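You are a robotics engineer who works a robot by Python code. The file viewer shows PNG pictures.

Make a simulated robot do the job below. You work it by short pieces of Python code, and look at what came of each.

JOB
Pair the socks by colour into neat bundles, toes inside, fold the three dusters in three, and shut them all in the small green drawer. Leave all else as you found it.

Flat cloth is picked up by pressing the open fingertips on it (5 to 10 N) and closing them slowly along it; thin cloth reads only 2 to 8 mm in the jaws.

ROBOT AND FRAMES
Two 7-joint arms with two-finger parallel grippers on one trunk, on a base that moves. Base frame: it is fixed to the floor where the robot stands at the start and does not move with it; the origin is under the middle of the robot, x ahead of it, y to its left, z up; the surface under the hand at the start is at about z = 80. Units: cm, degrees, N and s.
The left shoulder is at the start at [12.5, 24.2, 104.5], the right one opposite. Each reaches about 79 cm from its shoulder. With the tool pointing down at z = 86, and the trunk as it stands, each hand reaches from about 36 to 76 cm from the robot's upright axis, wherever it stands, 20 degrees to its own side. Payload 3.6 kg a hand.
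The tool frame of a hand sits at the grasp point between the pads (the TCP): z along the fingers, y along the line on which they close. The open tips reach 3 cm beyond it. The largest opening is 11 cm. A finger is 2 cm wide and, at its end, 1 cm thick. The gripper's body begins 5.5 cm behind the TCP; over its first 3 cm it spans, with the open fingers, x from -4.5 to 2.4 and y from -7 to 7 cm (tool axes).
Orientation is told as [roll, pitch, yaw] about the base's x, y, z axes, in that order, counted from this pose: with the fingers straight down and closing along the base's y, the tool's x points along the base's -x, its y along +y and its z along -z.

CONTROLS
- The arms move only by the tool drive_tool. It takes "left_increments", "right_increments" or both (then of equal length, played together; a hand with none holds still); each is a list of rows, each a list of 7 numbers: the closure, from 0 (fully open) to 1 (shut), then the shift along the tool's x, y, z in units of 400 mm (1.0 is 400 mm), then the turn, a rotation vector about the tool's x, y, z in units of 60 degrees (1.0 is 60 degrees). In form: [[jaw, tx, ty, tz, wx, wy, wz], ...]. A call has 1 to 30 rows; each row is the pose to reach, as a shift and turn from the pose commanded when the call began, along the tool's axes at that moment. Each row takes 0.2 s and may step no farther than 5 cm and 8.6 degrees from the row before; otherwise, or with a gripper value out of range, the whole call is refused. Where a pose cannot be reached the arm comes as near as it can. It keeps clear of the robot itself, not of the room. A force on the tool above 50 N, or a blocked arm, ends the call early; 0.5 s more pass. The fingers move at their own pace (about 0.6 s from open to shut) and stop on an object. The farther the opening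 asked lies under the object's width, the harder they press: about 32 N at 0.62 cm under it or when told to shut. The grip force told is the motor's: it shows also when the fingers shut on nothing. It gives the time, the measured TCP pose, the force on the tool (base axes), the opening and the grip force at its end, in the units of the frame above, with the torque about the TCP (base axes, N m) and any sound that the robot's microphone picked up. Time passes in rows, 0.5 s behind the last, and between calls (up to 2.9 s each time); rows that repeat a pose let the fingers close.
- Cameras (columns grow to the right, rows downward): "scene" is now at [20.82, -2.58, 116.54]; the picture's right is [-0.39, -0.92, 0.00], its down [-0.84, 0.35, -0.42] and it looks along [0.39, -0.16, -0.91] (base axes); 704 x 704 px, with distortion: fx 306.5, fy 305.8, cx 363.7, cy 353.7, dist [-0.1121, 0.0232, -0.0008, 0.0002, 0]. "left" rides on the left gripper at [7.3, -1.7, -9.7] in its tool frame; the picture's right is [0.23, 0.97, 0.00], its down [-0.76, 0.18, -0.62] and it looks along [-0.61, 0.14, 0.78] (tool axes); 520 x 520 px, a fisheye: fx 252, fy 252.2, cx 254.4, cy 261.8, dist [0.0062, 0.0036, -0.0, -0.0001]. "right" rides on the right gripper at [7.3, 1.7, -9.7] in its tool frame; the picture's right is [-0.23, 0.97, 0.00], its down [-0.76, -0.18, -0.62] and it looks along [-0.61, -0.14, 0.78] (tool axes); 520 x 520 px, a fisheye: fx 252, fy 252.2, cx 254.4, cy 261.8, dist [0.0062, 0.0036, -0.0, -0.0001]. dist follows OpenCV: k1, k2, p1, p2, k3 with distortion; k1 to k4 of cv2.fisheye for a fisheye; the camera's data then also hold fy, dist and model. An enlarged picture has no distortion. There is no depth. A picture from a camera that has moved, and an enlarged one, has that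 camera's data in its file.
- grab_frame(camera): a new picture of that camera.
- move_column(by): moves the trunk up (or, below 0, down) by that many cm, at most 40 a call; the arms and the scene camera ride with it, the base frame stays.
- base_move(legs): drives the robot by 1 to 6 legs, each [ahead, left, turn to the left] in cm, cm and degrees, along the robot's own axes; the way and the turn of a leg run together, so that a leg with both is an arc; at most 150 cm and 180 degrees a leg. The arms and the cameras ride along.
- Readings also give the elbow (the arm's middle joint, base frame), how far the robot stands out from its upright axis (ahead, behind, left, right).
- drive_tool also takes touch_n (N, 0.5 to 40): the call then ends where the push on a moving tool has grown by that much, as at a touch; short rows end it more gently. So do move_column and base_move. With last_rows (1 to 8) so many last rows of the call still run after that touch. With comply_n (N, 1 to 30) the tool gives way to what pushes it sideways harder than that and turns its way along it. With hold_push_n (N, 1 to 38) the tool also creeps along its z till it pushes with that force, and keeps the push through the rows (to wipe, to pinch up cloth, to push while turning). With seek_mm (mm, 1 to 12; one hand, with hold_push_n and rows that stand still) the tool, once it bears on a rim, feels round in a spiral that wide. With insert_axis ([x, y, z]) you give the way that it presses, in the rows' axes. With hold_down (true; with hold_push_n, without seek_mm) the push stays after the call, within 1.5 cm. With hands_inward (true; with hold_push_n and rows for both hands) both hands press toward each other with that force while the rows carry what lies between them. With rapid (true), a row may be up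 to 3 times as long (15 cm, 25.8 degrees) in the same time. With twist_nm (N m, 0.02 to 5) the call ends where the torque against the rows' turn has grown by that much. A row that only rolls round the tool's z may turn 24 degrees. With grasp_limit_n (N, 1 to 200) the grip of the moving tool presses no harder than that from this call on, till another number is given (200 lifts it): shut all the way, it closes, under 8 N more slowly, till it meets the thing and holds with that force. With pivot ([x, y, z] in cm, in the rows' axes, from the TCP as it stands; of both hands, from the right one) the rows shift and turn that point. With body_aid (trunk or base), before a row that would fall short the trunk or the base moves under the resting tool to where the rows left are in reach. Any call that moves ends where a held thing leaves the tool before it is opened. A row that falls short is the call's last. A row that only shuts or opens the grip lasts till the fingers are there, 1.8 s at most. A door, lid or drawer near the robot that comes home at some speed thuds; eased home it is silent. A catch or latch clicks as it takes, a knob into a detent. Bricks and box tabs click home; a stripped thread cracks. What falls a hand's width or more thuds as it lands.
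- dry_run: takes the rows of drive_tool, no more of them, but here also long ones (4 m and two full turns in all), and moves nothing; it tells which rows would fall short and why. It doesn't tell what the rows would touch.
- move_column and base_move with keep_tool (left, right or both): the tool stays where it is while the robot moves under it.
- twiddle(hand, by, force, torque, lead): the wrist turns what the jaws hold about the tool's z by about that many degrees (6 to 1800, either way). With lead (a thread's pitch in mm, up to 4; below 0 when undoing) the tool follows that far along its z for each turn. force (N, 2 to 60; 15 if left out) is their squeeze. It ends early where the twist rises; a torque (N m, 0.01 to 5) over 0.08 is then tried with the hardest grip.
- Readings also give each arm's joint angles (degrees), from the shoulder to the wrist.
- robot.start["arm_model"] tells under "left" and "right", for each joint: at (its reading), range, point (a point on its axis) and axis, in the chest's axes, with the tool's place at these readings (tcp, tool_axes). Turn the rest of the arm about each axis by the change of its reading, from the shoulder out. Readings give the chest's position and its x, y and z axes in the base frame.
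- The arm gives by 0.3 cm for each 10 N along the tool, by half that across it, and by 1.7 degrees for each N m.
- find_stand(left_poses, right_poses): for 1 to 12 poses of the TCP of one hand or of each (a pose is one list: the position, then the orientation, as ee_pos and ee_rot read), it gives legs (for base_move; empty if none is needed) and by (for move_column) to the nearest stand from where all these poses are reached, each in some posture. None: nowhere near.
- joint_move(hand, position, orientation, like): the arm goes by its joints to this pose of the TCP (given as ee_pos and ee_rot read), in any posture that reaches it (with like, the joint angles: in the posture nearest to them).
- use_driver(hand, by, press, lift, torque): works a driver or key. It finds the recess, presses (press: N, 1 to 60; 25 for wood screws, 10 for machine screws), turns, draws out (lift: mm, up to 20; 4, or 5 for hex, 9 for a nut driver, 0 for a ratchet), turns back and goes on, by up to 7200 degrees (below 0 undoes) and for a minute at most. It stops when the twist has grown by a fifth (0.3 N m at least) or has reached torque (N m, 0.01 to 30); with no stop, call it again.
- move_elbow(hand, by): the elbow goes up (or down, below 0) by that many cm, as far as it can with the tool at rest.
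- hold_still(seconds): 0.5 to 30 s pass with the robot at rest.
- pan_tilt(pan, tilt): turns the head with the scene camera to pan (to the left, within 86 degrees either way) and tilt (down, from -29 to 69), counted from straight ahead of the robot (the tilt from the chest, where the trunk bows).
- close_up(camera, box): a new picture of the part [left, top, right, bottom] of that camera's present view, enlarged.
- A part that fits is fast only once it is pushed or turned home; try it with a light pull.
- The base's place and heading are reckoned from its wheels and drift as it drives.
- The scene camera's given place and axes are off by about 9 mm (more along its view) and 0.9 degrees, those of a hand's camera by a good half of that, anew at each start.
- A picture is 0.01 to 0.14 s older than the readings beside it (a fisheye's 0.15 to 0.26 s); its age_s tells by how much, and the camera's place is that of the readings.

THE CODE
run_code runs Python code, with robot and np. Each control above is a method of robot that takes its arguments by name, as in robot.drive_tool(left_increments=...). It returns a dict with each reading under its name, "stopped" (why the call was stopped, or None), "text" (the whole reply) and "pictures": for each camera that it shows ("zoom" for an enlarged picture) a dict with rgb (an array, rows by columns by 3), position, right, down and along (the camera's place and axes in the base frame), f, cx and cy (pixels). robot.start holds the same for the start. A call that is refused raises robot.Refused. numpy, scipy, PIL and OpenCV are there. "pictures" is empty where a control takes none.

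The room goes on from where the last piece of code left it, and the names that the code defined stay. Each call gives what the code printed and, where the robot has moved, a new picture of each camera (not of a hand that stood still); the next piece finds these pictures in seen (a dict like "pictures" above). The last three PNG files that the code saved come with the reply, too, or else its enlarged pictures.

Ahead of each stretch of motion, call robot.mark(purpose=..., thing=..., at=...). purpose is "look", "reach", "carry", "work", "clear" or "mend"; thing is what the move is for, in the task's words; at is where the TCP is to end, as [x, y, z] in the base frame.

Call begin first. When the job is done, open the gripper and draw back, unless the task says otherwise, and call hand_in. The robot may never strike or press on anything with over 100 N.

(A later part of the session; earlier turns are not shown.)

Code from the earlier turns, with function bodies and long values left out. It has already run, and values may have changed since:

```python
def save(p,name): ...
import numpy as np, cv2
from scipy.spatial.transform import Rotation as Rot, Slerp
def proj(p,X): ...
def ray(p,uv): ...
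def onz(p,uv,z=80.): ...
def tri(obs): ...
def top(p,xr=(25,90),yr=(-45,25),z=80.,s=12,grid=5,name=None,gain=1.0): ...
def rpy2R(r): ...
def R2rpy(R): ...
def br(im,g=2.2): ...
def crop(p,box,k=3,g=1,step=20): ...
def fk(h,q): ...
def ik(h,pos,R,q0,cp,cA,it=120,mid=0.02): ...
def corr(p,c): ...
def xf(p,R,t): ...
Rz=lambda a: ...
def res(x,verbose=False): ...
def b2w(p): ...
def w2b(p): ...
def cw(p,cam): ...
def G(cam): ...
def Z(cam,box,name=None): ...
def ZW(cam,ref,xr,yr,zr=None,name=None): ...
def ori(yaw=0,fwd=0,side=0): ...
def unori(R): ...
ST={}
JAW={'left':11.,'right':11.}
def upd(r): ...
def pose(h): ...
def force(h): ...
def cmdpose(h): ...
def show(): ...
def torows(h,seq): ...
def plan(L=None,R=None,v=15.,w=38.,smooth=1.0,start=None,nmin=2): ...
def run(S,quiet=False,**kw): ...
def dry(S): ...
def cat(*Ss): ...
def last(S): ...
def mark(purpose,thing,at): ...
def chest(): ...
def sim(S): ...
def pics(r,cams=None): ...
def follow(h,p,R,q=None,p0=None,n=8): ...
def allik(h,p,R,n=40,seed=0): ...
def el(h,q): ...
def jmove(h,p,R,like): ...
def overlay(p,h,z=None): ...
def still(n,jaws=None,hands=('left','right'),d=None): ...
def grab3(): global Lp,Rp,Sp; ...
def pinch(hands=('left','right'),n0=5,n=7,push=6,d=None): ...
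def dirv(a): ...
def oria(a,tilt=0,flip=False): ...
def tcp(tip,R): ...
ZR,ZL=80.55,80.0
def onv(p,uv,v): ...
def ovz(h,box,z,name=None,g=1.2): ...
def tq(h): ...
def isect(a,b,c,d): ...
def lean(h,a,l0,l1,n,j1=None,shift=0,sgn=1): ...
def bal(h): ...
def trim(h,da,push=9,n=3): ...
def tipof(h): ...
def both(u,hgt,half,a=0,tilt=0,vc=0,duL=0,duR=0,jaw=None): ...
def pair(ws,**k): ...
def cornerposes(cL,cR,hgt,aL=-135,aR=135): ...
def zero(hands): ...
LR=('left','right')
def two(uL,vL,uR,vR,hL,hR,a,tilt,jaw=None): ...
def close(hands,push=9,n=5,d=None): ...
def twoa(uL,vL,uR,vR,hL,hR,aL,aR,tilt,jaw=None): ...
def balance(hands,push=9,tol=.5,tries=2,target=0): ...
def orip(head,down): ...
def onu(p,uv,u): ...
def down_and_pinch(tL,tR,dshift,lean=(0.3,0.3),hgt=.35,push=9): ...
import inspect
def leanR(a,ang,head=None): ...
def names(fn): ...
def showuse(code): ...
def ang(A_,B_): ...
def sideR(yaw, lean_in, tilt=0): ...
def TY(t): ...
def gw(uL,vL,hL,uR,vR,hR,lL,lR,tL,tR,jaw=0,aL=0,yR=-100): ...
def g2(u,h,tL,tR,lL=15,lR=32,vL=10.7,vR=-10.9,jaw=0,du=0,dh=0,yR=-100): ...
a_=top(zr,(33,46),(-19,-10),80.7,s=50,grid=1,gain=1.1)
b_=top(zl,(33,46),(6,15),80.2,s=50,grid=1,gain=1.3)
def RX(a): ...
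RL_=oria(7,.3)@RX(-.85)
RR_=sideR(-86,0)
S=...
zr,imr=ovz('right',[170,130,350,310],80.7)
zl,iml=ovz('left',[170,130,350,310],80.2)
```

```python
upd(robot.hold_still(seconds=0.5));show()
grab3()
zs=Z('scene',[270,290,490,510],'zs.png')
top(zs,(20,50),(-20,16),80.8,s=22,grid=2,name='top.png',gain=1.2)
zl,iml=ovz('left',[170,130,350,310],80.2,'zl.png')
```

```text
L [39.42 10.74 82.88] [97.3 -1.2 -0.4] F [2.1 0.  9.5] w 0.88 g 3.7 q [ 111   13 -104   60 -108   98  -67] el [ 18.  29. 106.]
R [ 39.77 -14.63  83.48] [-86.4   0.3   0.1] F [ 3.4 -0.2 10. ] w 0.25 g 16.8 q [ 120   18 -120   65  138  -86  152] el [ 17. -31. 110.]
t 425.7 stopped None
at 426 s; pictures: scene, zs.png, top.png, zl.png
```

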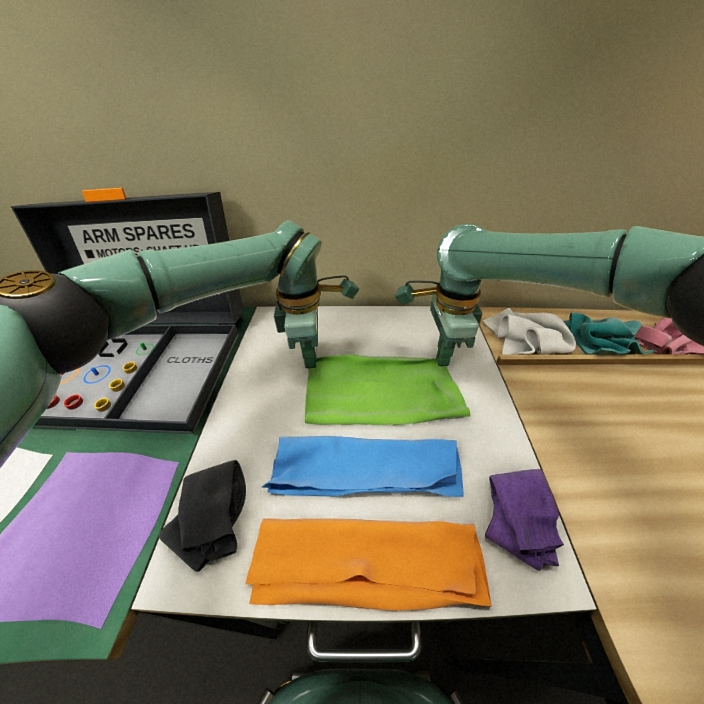

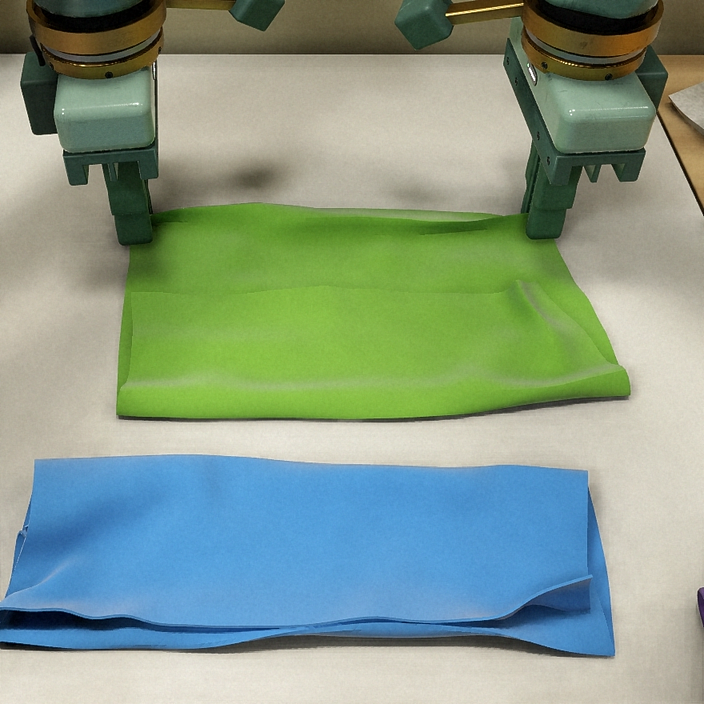

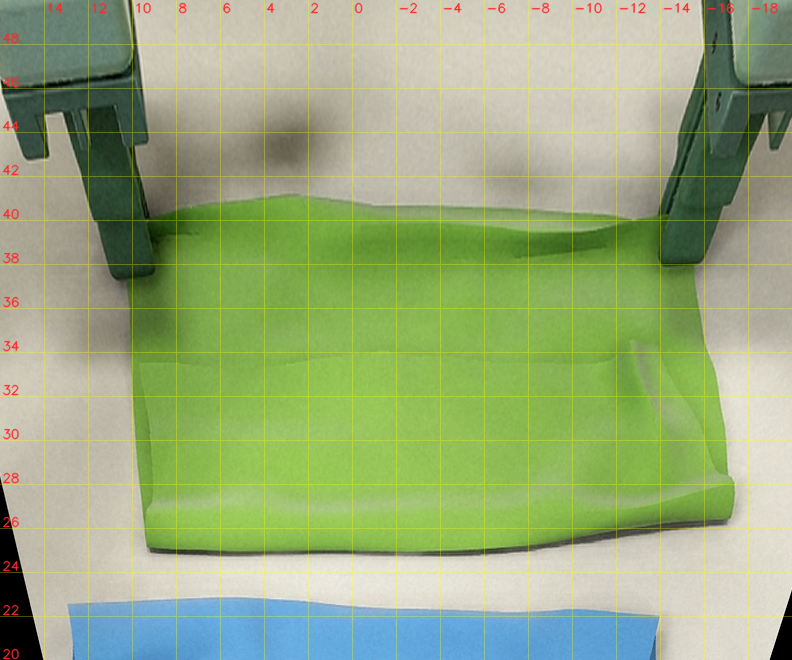

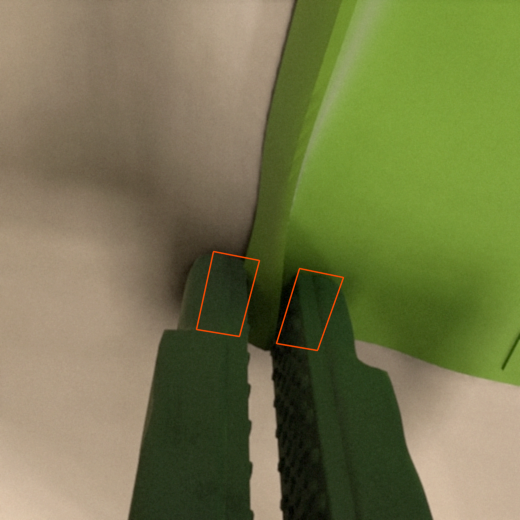

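```python
print(JAW)
r=robot.drive_tool(left_increments=[[1,0,0,0,0,0,0]]*2);upd(r);show()
print(r['text'][:900])
```

```text
{'left': 0, 'right': 0}
L [39.42 10.74 82.88] [97.3 -1.2 -0.4] F [2.2 0.  8.9] w 0.88 g 3.8 q [ 111   13 -104   60 -108   98  -67] el [ 18.  29. 106.]
R [ 39.77 -14.63  83.48] [-86.4   0.3   0.1] F [ 3.7 -0.3 10.1] w 0.25 g 15.8 q [ 120   18 -120   65  138  -86  152] el [ 17. -31. 110.]
t 426.2 stopped None
clock: 426.2
left_ee_pos: [73.26, -0.44, 82.88]
left_ee_rot: [1.2, 0.3, 107.5]
left_contact_force: [2.2, 0.4, 8.9]
left_mean force: [2.23, 0.36, 9.31]
left_wrist_torque: [-0.07, -0.04, 0.01]
left_grip_width: 0.88
left_grasp_force: 3.8
left_joint angles: [111.3, 13.4, -104.0, 60.2, -108.5, 97.5, -67.0]
left_elbow: [48.69, 13.89, 106.01]
right_ee_pos: [78.12, -25.34, 83.48]
right_ee_rot: [0.3, 0.1, -76.2]
right_contact_force: [3.7, 0.4, 10.1]
right_mean force: [3.48, 0.42, 10.08]
right_wrist_torque: [0.07, 0.11, -0.03]
right_grip_width: 0.25
right_grasp_force: 15.8
right_joint angles: [120.3, 17.7, -120.2, 65.2, 138.2, -85.9, 151.8]
right_elbow: [58.29, -45.19, 109.99]
left joints allow a turn about the tool's z of: [100.0, -260.0]
trunk travel left (down, up): [-16.4, 59.9]
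robot x, y, heading: [10.82, -22.06, 10.2]
stands out: [71.0, 31.0, 36.0, 39.0]
chest position: [21.36, -20.08, 105.
at 426 s; pictures: scene
```

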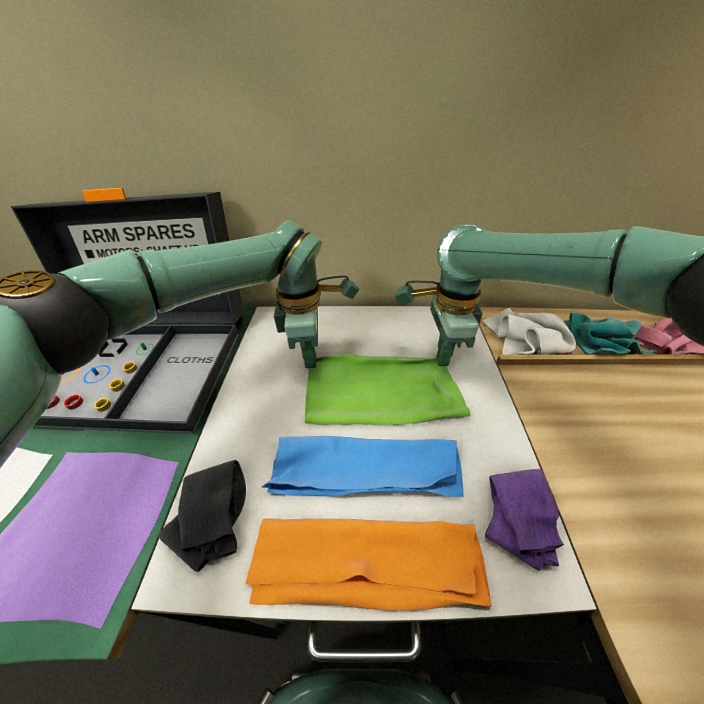

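```python
p,R=cmdpose('left')
r=run({'left':[(p,R,1.3),(p,R,0),(p,R,0)]})
zl,iml=ovz('left',[170,130,350,310],80.2,'zl.png')
```

```text
left joints allow a turn about the tool's z of: [100.0, -260.0]
L [39.49 10.8  82.96] [97.3 -1.1 -0.5] F [-0.3 -0.   0.7] w 0.25 g 32.3 q [ 111   14 -104   60 -108   98  -67] el [ 18.  29. 106.]
R [ 39.78 -14.62  83.48] [-86.3   0.2   0.1] F [ 2.8 -0.3 10.6] w 0.25 g 16.3 q [ 120   18 -120   65  138  -86  152] el [ 17. -31. 110.]
t 428.4 stopped None
at 428 s; pictures: scene, left, zl.png
```

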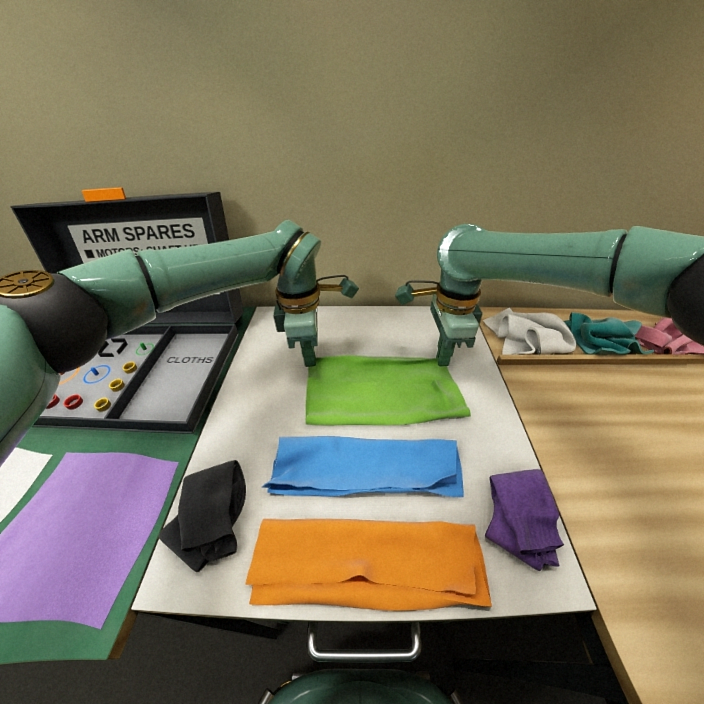

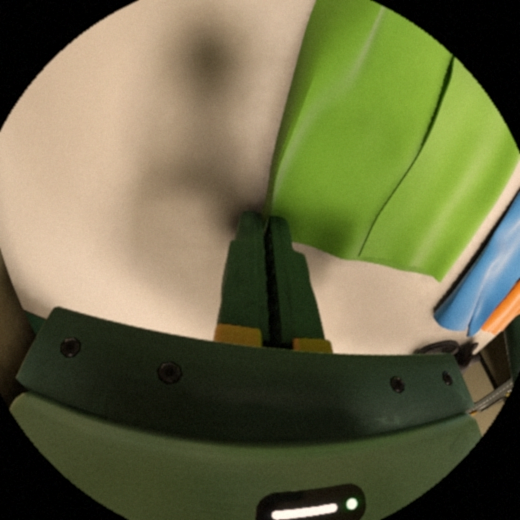

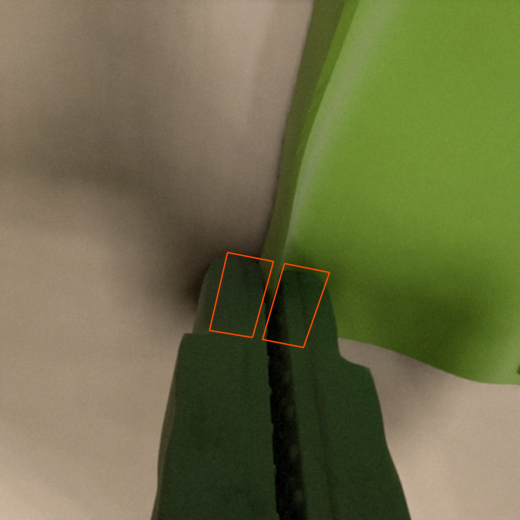

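```python
def fold2(lean_in,yend):
    ws=[]
    for th,t in [(25,0),(55,5),(90,10),(120,14),(145,18),(163,20)]:
        c_,s_=np.cos(np.radians(th)),np.sin(np.radians(th));k_=th/163
        ws.append(gw(34.6+4.9*c_,10.8-.7*k_,0.3+4.9*s_*.95,35.3+4.5*c_,-14.6-.6*k_,0.4+4.5*s_*.95,0,lean_in*k_,t,t,0,7-2*k_,-86+(yend+86)*k_))
    return ws
for li,ye in [(0,-76),(12,-84),(20,-85)]:
    ws=fold2(li,ye);S=pair(ws,v=8)
    ws2=[gw(27,10,1.25,28,-15.2,1.35,0,li,9,9,1.6,5,ye),gw(24.6,9.9,1.45,25.3,-15.3,1.5,0,li,2,2,1.6,5,ye),gw(24,9.9,3.2,24.6,-15.3,3.2,0,li,0,0,1.6,5,ye)]
    S2=cat(S,pair(ws2,v=8,start=last(S)));d=dry(S2);sim(S2)
```

```text
dry 19 rows: every row is in reach
left max err 0.02 q [ 118.   29. -101.  108. -113.   98.  -37.] elbow [ 15.  37. 109.]
right max err 0.09 q [ 147.   25. -140.  111.  137.  -63.  153.] elbow [ 10. -35. 122.]
dry 19 rows: every row is in reach
left max err 0.02 q [ 118.   29. -101.  108. -113.   98.  -37.] elbow [ 15.  37. 109.]
right max err 0.03 q [ 139.   40. -130.  113.  132.  -65.  159.] elbow [  9. -42. 116.]
dry 19 rows: every row is in reach
left max err 0.02 q [ 118.   29. -101.  108. -113.   98.  -37.] elbow [ 15.  37. 109.]
right max err 0.03 q [ 130.   49. -120.  113.  130.  -66.  157.] elbow [  8. -45. 112.]
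at 428 s; pictures: scene
```

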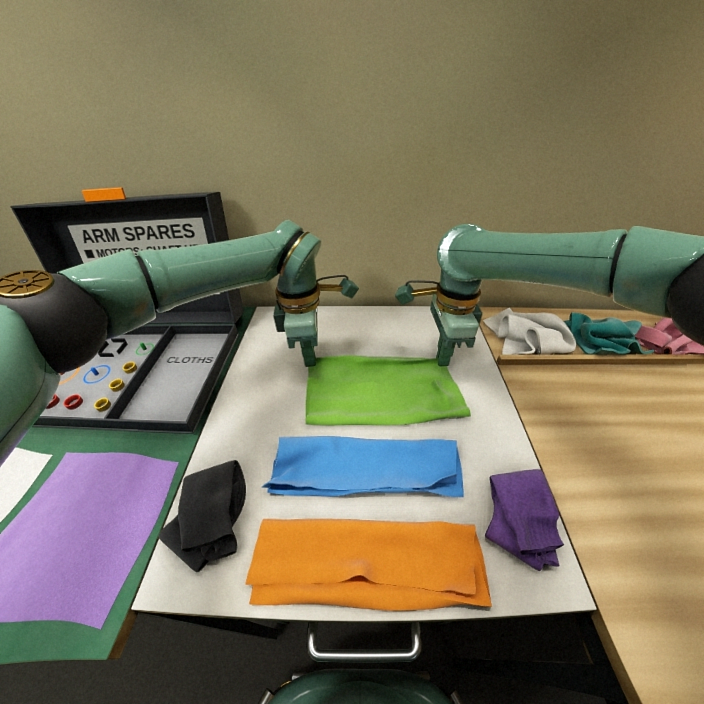

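```python
mark('work','green duster: fold far third toward me',[29,10,84.5])
S=pair(fold2(12,-83),v=7)
r=run(S)
grab3()
zs=Z('scene',[270,290,490,510],'zs.png')
top(zs,(20,50),(-20,16),80.9,s=22,grid=2,name='top.png',gain=1.2)
```

```text
left joints allow a turn about the tool's z of: [160.0, -220.0] | right joints allow a turn about the tool's z of: [0.0, -340.0]
L [28.79  9.99 84.07] [95.2 19.7  0.3] F [-0.2 -0.1  1.1] w 0.25 g 31.4 q [ 117   29 -106  112 -133   89  -25] el [ 15.  37. 108.]
R [ 30.01 -15.88  84.82] [-78.7  19.   12.4] F [0.9 0.3 0. ] w 0.25 g 16.3 q [ 130   43 -123  115   99  -59  170] el [ 10. -43. 113.]
t 431.5 stopped None
at 431 s; pictures: scene, right, left, zs.png, top.png
```

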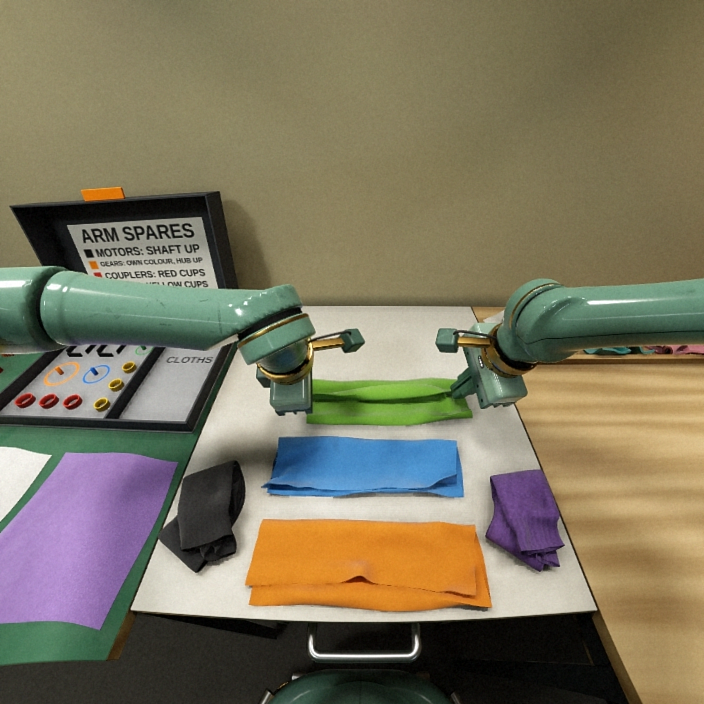

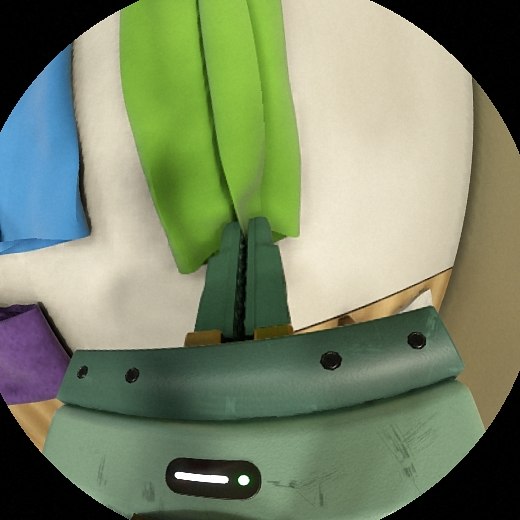

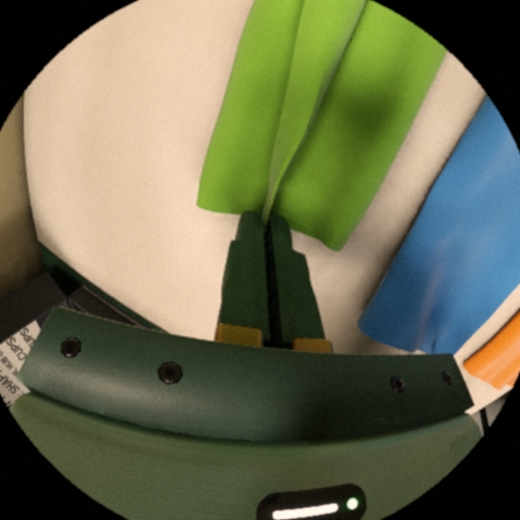

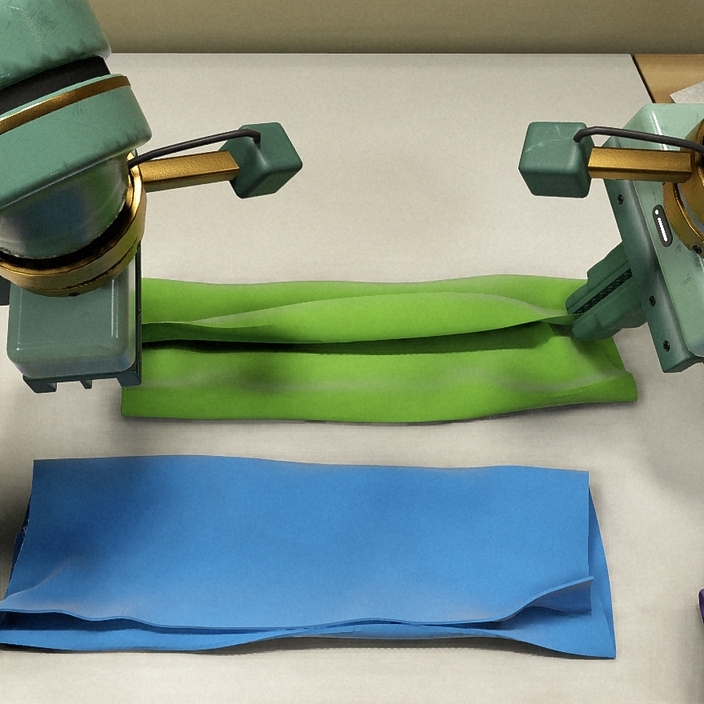

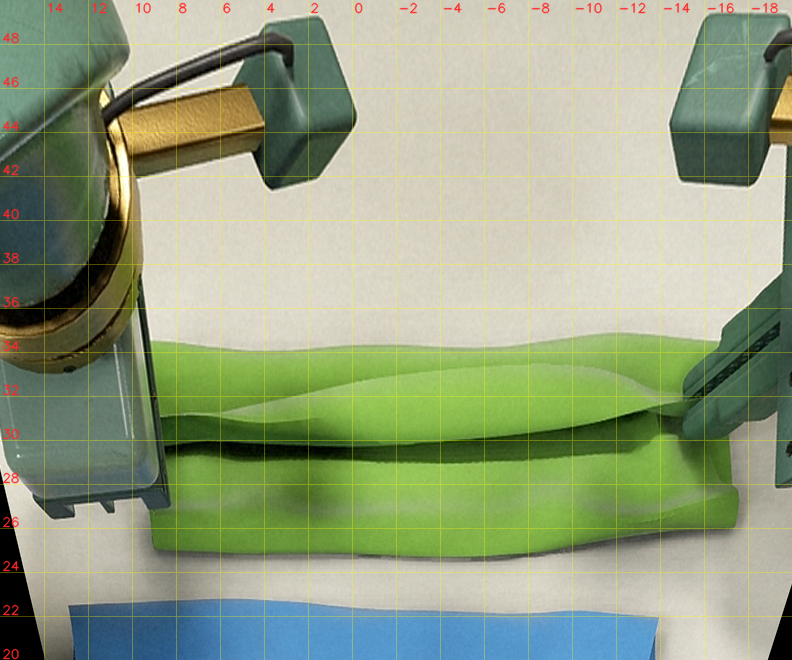

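```python
mark('clear','green duster: let go and smooth the hem',[25,9.5,89])
S0=pair([gw(29.6,9.8,1.4,30.7,-15.2,1.5,0,12,18,18,1.6,5,-82)],v=1,nmin=3)
ws2=[gw(27.4,9.6,1.15,28.4,-15.4,1.25,0,12,9,9,1.6,5,-82),gw(25,9.4,1.3,26,-15.6,1.35,0,12,2,2,1.6,5,-82),gw(24.1,9.3,1.9,24.9,-15.7,1.9,0,12,0,0,1.6,5,-82),gw(24,9.5,4,24.6,-15.9,4,0,12,0,0,1.6,5,-80),gw(25,11,7,25.5,-17,7,0,12,0,0,2.5,5,-75)]
S=cat(S0,pair(ws2,v=6,start=last(S0)));d=dry(S)
if 'every row' in d['text']:
    r=run(S)
    grab3()
    zs=Z('scene',[270,310,490,530],'zs.png')
    top(zs,(12,42),(-20,16),81,s=22,grid=2,name='top.png',gain=1.2)
```

```text
dry 15 rows: every row is in reach
left joints allow a turn about the tool's z of: [130.0, -240.0] | right joints allow a turn about the tool's z of: [40.0, -360.0]
L [25.02 11.04 89.97] [94.9 -0.1  0.1] F [ 0.3 -0.1  0.4] w 2.48 g 0.1 q [ 122   30 -100  106 -110  102  -42] el [ 14.  38. 111.]
R [ 25.5  -17.6   90.43] [-74.8  -0.   12.1] F [ 0.8 -0.2 -0.2] w 2.5 g 0.0 q [ 137   46 -119  111  136  -79  153] el [  8. -44. 115.]
t 435.2 stopped None
at 435 s; pictures: scene, right, left, zs.png, top.png
```

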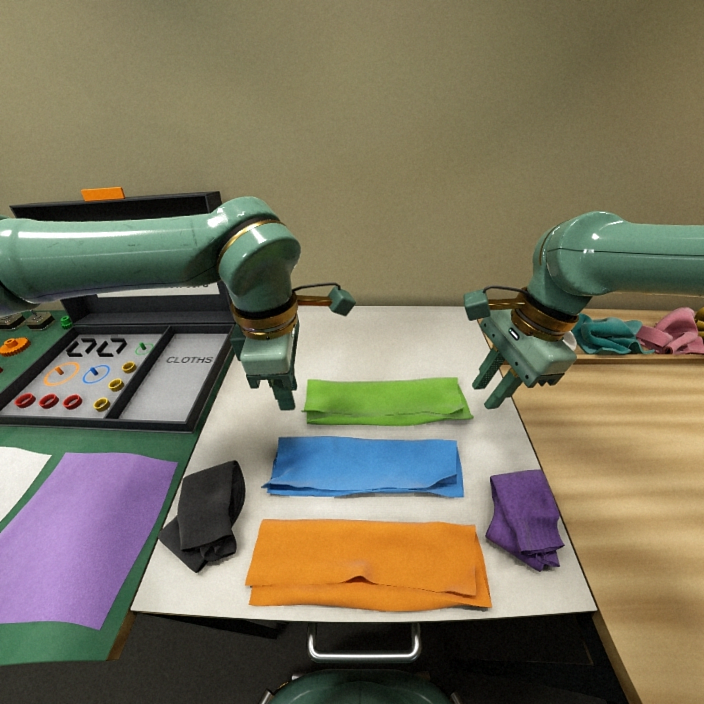

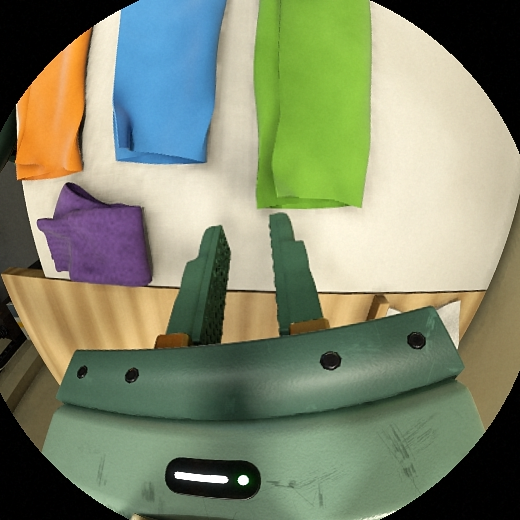

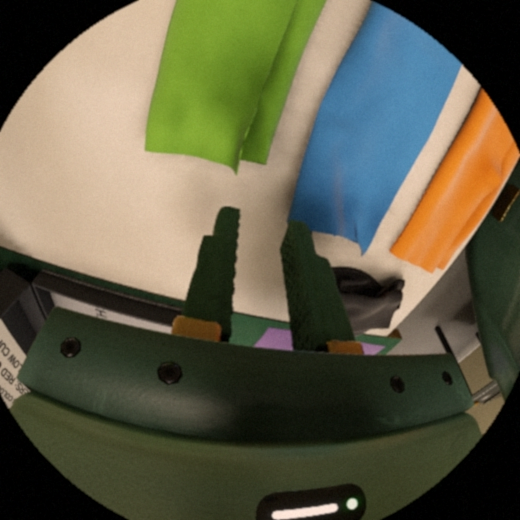

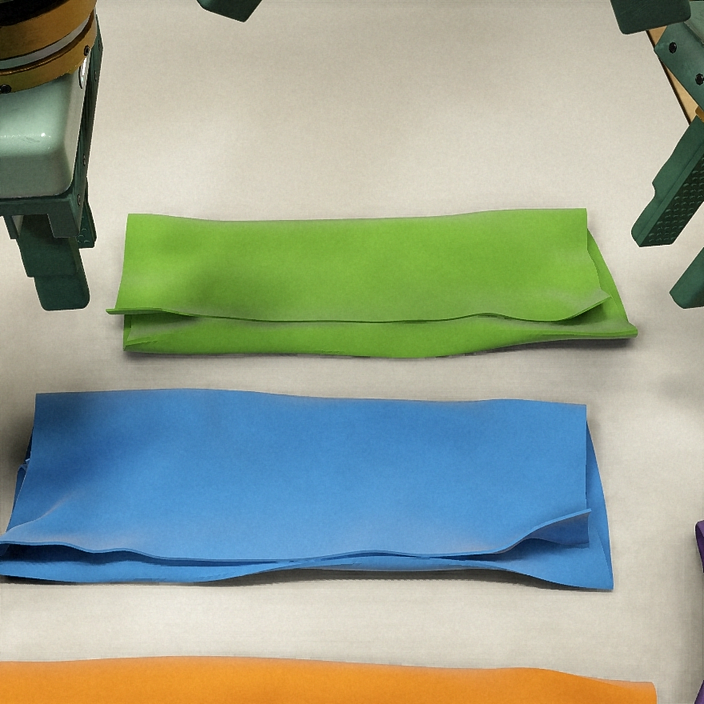

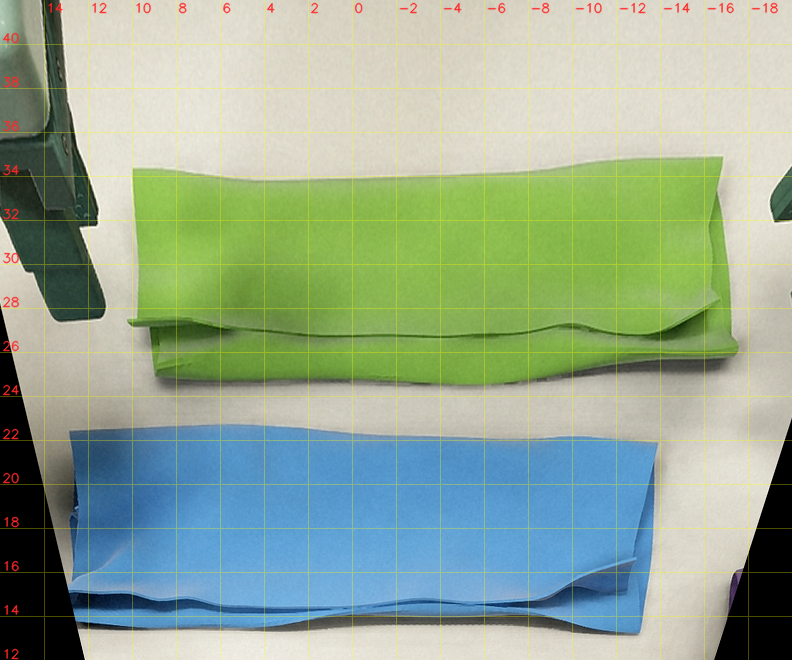

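```python
hz1=Z('scene',[290,560,434,704],'hz1.png')
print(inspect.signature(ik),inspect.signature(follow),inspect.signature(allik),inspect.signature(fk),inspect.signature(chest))
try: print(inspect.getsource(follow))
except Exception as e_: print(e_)
print(chest())
AMl=robot.start['arm_model']['left']
print({k_:(v_ if k_!='joints' else None) for k_,v_ in AMl.items()} if isinstance(AMl,dict) else AMl)
print(AMl)
```

```text
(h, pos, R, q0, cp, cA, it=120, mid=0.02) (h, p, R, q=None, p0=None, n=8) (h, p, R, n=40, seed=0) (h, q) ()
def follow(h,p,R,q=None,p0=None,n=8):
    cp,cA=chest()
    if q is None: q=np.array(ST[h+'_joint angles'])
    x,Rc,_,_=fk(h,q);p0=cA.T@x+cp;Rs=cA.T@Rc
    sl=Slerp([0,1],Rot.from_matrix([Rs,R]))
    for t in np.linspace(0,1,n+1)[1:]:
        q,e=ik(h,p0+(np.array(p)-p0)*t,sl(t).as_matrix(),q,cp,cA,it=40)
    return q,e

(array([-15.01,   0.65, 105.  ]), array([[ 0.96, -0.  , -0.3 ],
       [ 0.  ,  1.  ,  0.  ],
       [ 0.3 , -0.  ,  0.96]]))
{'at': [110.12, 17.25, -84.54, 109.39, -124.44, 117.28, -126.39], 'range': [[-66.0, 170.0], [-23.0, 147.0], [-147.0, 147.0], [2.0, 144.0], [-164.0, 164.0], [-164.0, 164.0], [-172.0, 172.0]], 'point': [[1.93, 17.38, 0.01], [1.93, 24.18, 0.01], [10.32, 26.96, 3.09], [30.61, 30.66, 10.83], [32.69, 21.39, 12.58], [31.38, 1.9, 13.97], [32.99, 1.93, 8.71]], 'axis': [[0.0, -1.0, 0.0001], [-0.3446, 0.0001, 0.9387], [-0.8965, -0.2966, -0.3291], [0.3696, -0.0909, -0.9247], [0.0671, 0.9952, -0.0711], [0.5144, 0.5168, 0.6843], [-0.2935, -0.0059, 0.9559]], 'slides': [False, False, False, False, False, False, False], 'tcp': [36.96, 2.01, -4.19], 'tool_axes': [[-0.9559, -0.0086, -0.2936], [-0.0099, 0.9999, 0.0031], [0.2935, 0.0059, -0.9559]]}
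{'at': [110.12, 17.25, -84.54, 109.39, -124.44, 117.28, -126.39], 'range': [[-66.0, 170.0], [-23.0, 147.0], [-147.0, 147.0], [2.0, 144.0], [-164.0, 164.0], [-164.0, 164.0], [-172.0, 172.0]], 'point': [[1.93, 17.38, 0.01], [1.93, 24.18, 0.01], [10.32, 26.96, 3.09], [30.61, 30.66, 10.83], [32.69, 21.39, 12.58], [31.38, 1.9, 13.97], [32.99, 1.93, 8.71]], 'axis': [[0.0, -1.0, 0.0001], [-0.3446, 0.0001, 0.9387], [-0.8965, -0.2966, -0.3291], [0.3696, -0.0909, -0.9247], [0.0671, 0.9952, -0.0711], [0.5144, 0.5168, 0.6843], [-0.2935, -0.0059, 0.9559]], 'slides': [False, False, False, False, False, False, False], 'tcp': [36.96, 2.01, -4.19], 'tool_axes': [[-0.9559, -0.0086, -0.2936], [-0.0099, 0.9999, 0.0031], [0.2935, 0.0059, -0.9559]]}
at 435 s; pictures: hz1.png
```

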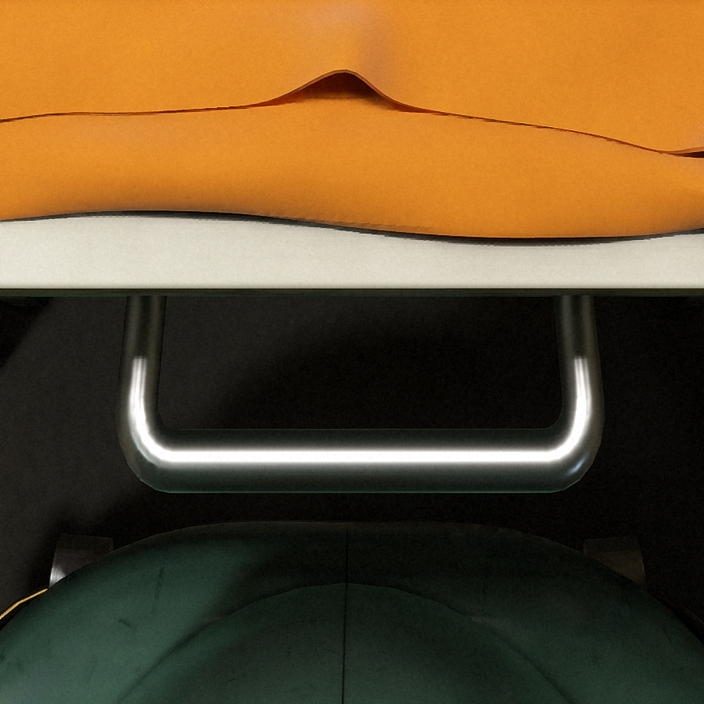

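```python
def follow2(h,wps,du=0,q=None,n=6,dz=0):
    cp,cA=chest();cp=cp+np.array([du,0,dz])
    if q is None: q=np.array(ST[h+'_joint angles'])
    out=[]
    for p,R in wps:
        x,Rc,_,_=fk(h,q);p0=cA.T@x+cp;Rs=cA.T@Rc
        sl=Slerp([0,1],Rot.from_matrix([Rs,R]));em=0
        for t in np.linspace(0,1,n+1)[1:]:
            q,e=ik(h,p0+(np.array(p)-p0)*t,sl(t).as_matrix(),q,cp,cA,it=40)
            em=max(em,float(np.max(e)))
        out.append((np.round(q),round(em,2)))
    return out
for ax in (-62,-54):
    du=ax+25.2
    print('axis',ax)
    for h,yw in (('left',90),('right',-90),('right',90)):
        w_=[tcp([-8,0,85],ori(yw/3 if (h=='right' and yw>0) else yw,20))[:2]]+[tcp([u_,0,71],ori(yw,t_))[:2] for u_,t_ in ((-2,35),(-14,20),(-27,0))]
        print(h,yw,follow2(h,w_,du))
    for h,v_ in (('left',11),('right',-11)):
        w_=[tcp([u_,v_,z_],ori(0,t_))[:2] for u_,z_,t_ in ((-8,88,0),(6,80.5,0),(13,80.5,0),(18,80.5,25),(29.5,80.5,50),(6,85,0),(-6.5,85,0),(-6.5,69,0),(-17,69,0))]
        print(h,[e for q,e in follow2(h,w_,du)])
```

```text
axis -62
left 90 [(array([ 120.,   11., -102.,  102., -127.,   94.,  -26.]), 0.0), (array([ 104.,    6., -116.,   92., -155.,   80.,   -9.]), 0.0), (array([ 106.,    8., -113.,  109., -145.,   88.,   -7.]), 0.0), (array([ 100.,    9., -107.,  119., -132.,   93.,   -5.]), 0.0)]
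right -90 [(array([ 158.,  -12., -145.,  102.,  142.,  -37.,  170.]), 0.94), (array([ 125.,   -7., -145.,   79.,  116.,  -37.,  170.]), 6.99), (array([ 137.,  -11., -145.,   99.,  132.,  -35.,  170.]), 6.38), (array([ 147.,  -21., -145.,  119.,  145.,  -19.,  170.]), 2.21)]
right 90 [(array([ 123.,   13., -105.,  104.,  109.,  -90.,   89.]), 0.01), (array([ 104.,    9., -115.,   94.,   69.,  -81.,   36.]), 0.0), (array([ 107.,   10., -114.,  110.,   86.,  -87.,   44.]), 0.0), (array([ 106.,    9., -112.,  121.,  102.,  -85.,   48.]), 0.0)]
left [0.03, 0.34, 4.29, 0.32, 4.44, 0.73, 0.0, 0.0, 0.0]
right [0.0, 0.02, 3.02, 0.07, 4.32, 0.02, 0.0, 0.0, 0.0]
axis -54
left 90 [(array([ 122.,   11., -101.,  117., -130.,   98.,  -13.]), 0.0), (array([ 108.,    5., -120.,  108., -161.,   89.,    3.]), 0.0), (array([ 106.,    4., -115.,  121., -151.,   96.,    6.]), 0.0), (array([  98.,    3., -109.,  129., -139.,   98.,   10.]), 0.0)]
right -90 [(array([ 168.,  -17., -144.,  116.,  147.,  -26.,  170.]), 1.7), (array([ 139.,  -21., -145.,   90.,  135.,  -41.,  170.]), 11.03), (array([ 151.,  -21., -145.,  116.,  141.,  -20.,  170.]), 7.4), (array([ 149.,  -21., -141.,  129.,  146.,  -11.,  170.]), 4.87)]
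right 90 [(array([ 128.,   12., -106.,  119.,  109.,  -90.,  105.]), 0.0), (array([ 108.,    7., -121.,  110.,   71.,  -89.,   55.]), 0.01), (array([ 110.,    5., -118.,  123.,   85.,  -91.,   64.]), 0.0), (array([ 106.,    2., -115.,  131.,   97.,  -86.,   67.]), 0.0)]
left [0.01, 0.01, 0.01, 0.01, 0.01, 0.02, 0.0, 0.0, 0.0]
right [0.0, 0.01, 0.01, 0.01, 0.01, 0.02, 0.0, 0.0, 0.0]
at 435 s; pictures: none, as the robot has not moved
```

```python
mark('reach','green drawer: stand back to open it',[-12,11,90])
r=robot.base_move(legs=[[-37,0,0]]);upd(r);show();print(ST['robot x, y, heading'] if 'robot x, y, heading' in ST else [k for k in ST if 'robot' in k])
grab3()
hz2=Z('scene',[270,370,470,570],'hz2.png')
```

```text
L [-11.94  10.78  90.02] [94.4 -0.1  0.1] F [ 0.   0.2 -0.1] w 2.48 g 0.0 q [ 122   30 -100  106 -110  102  -42] el [-22.  38. 111.]
R [-11.6  -17.94  90.55] [-75.2   0.2  12.1] F [ 0.4 -0.3  0. ] w 2.5 g 0.1 q [ 137   46 -119  111  136  -79  153] el [-29. -44. 115.]
t 437.8 stopped None
[-25.19, -28.33, 9.8]
at 438 s; pictures: scene, right, left, hz2.png
```

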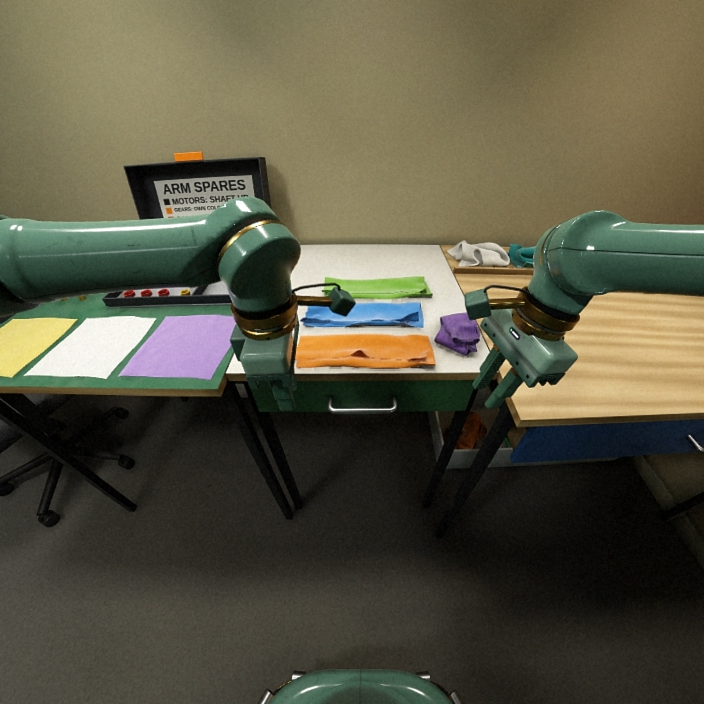

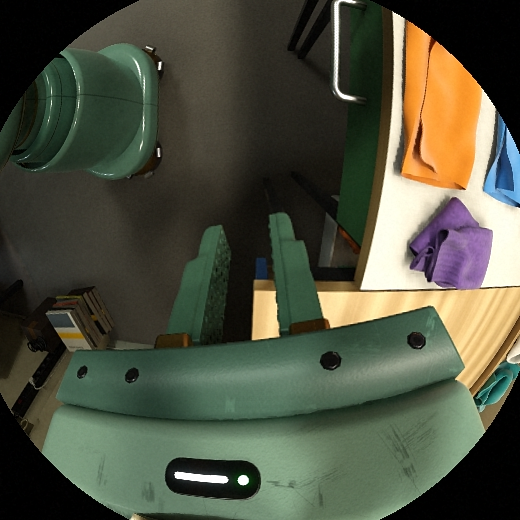

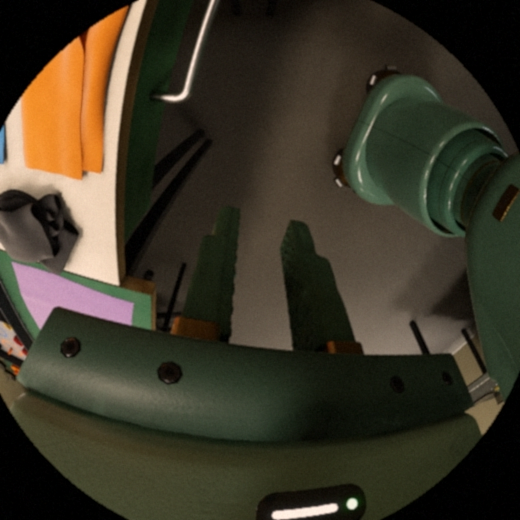

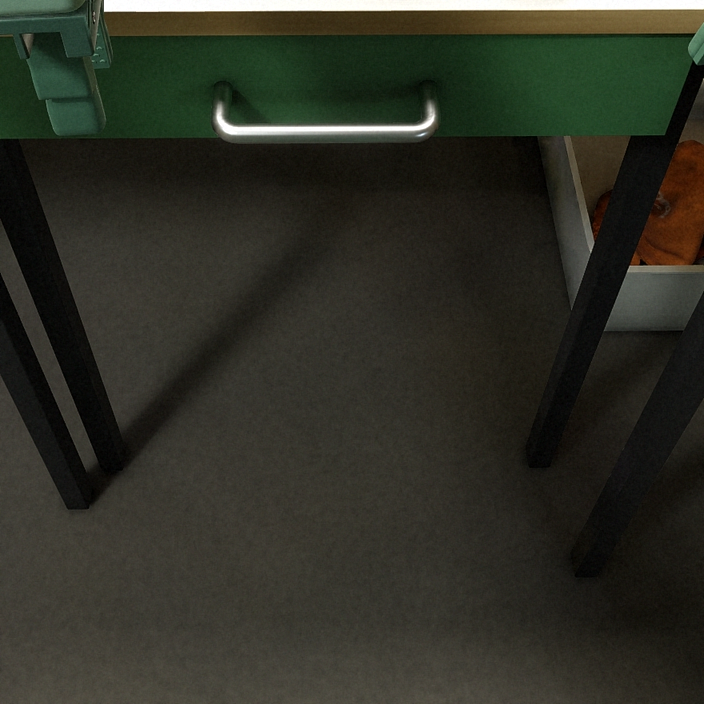

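```python
zl=Z('left',[120,0,260,140],'zl.png');zr=Z('right',[290,0,410,120],'zr.png')
zs=Z('scene',[200,250,520,570])
top(zs,(-12,40),(-30,30),80.3,s=14,name='top.png',gain=1.2)
```

```text
at 438 s; pictures: zl.png, zr.png, top.png
```

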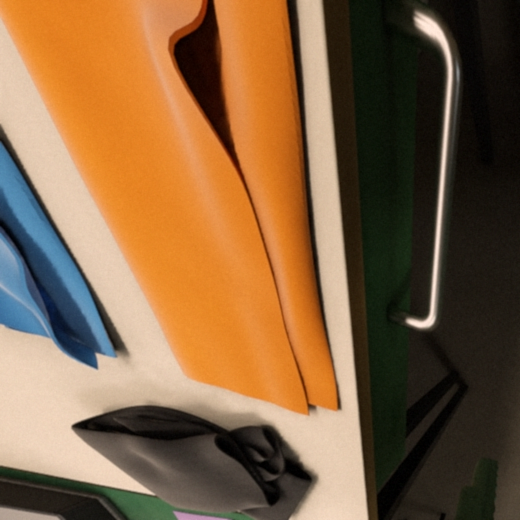

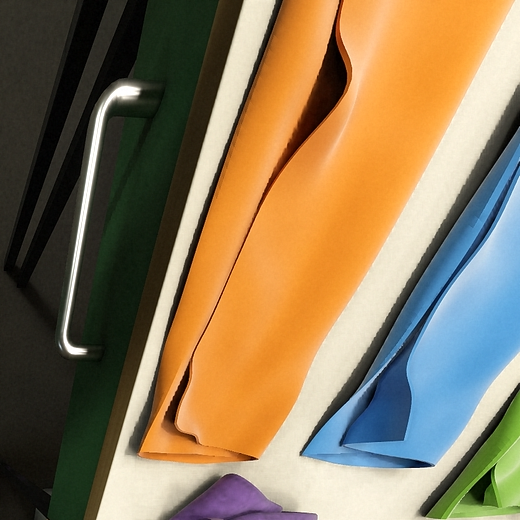

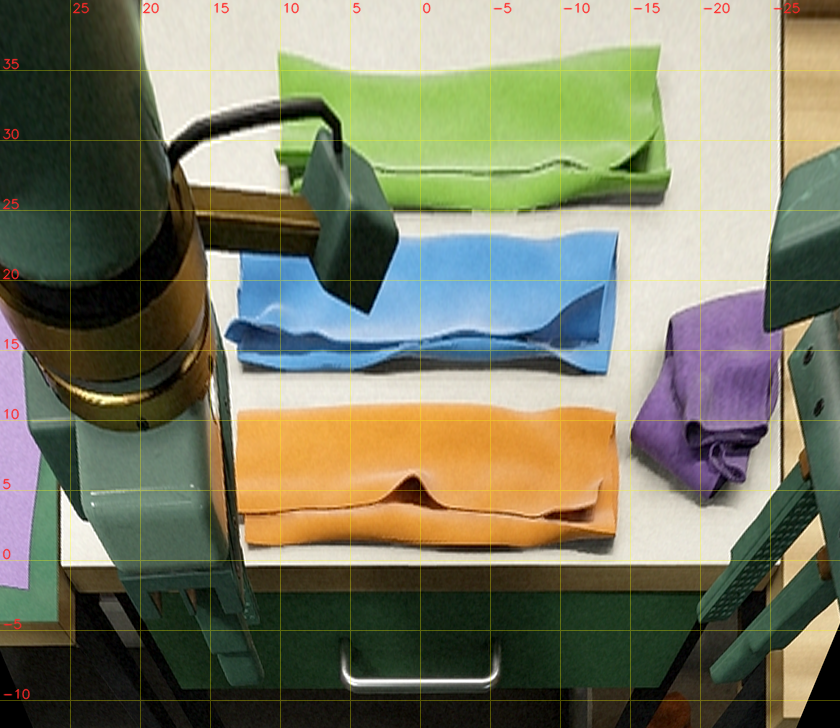

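```python
print('left corner',tri([(hz2,(224,131)),(zl,(430,322)),(zr,(107,103))]),tri([(hz2,(224,131)),(hz1,(150,457))]),tri([(hz2,(224,131)),(zl,(430,322))]))
print('right corner',tri([(hz2,(428,129)),(zl,(444,45)),(zr,(66,348))]),tri([(hz2,(428,129)),(hz1,(573,458))]),tri([(hz2,(428,129)),(zl,(444,45))]))
print('left root',tri([(hz2,(222,88)),(zl,(393,314)),(zr,(158,100))]))
print('right root',tri([(hz2,(428,87)),(zl,(400,15)),(zr,(100,352))]))
for uv in [(330,11),(330,35),(330,137),(665,135),(693,60)]: print(uv,onu(hz2,uv,0.0),onu(hz2,uv,1.0))
print(onz(hz1,(350,430),72),onz(hz1,(350,492),72))
```

```text
left corner (array([-2.94,  6.24, 73.66]), [0.75, 0.33, 0.61]) (array([-2.83,  5.94, 72.38]), [0.09, 0.09]) (array([-2.01,  6.24, 71.3 ]), [0.08, 0.08])
right corner (array([-2.52, -5.93, 73.16]), [0.68, 0.45, 0.55]) (array([-2.84, -6.11, 72.52]), [0.12, 0.12]) (array([-1.83, -6.61, 71.48]), [0.28, 0.28])
left root (array([ 0.15,  6.54, 73.76]), [0.67, 0.19, 0.55])
right root (array([ 0.01, -6.08, 73.71]), [0.53, 0.05, 0.56])
(330, 11) [[ 0.   -0.33 79.82]] [[ 1.   -0.34 78.78]]
(330, 35) [[ 0.   -0.34 77.79]] [[ 1.   -0.35 76.7 ]]
(330, 137) [[ 0.   -0.38 67.98]] [[ 1.   -0.39 66.64]]
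(665, 135) [[  0.   -22.27  68.08]] [[  1.   -22.83  66.74]]
(693, 60) [[  0.   -22.24  75.49]] [[  1.   -22.81  74.34]]
[-2.31  0.25 72.  ] [-3.48  0.24 72.  ]
at 438 s; pictures: none, as the robot has not moved
```

```python
RH=ori(90,40);bar=np.array([-2.9,1.5,72.3])
pre=bar-RH[:,2]*3.5
mark('reach','green drawer: handle',list(pre-3*RH[:,2]))
S=plan(L=[tcp([-10.5,5,81],ori(92,25))+(3.0,),tcp(pre,RH)+(3.0,)],R=[tcp([-11,-20,89.5],ori(-40,0))+(3,),tcp([-8,-21,90],ori(0,0))+(3.7,)],v=12,w=38)
d=dry(S)
if 'every row' in d['text']:
    r=run(S)
    zl2=Z('left',[160,110,340,290],'zl.png');zs=Z('scene',[300,340,420,460],'zs.png')
```

```text
dry 13 rows: every row is in reach
left joints allow a turn about the tool's z of: [210.0, -170.0] | right joints allow a turn about the tool's z of: [110.0, -300.0]
L [-7.01  1.48 77.28] [90.2 40.   0.2] F [0.3 0.1 0.6] w 3.08 g 0.0 q [ 112    9 -119  107 -160   87    0] el [-19.  27. 106.]
R [ -7.99 -21.03  92.95] [ 0.3 -0.2 -0. ] F [ 0.4 -0.1 -0.2] w 3.5 g 0.0 q [ 129   42 -106  100  139 -104   87] el [-27. -43. 113.]
t 440.9 stopped None
at 441 s; pictures: scene, right, left, zl.png, zs.png
```

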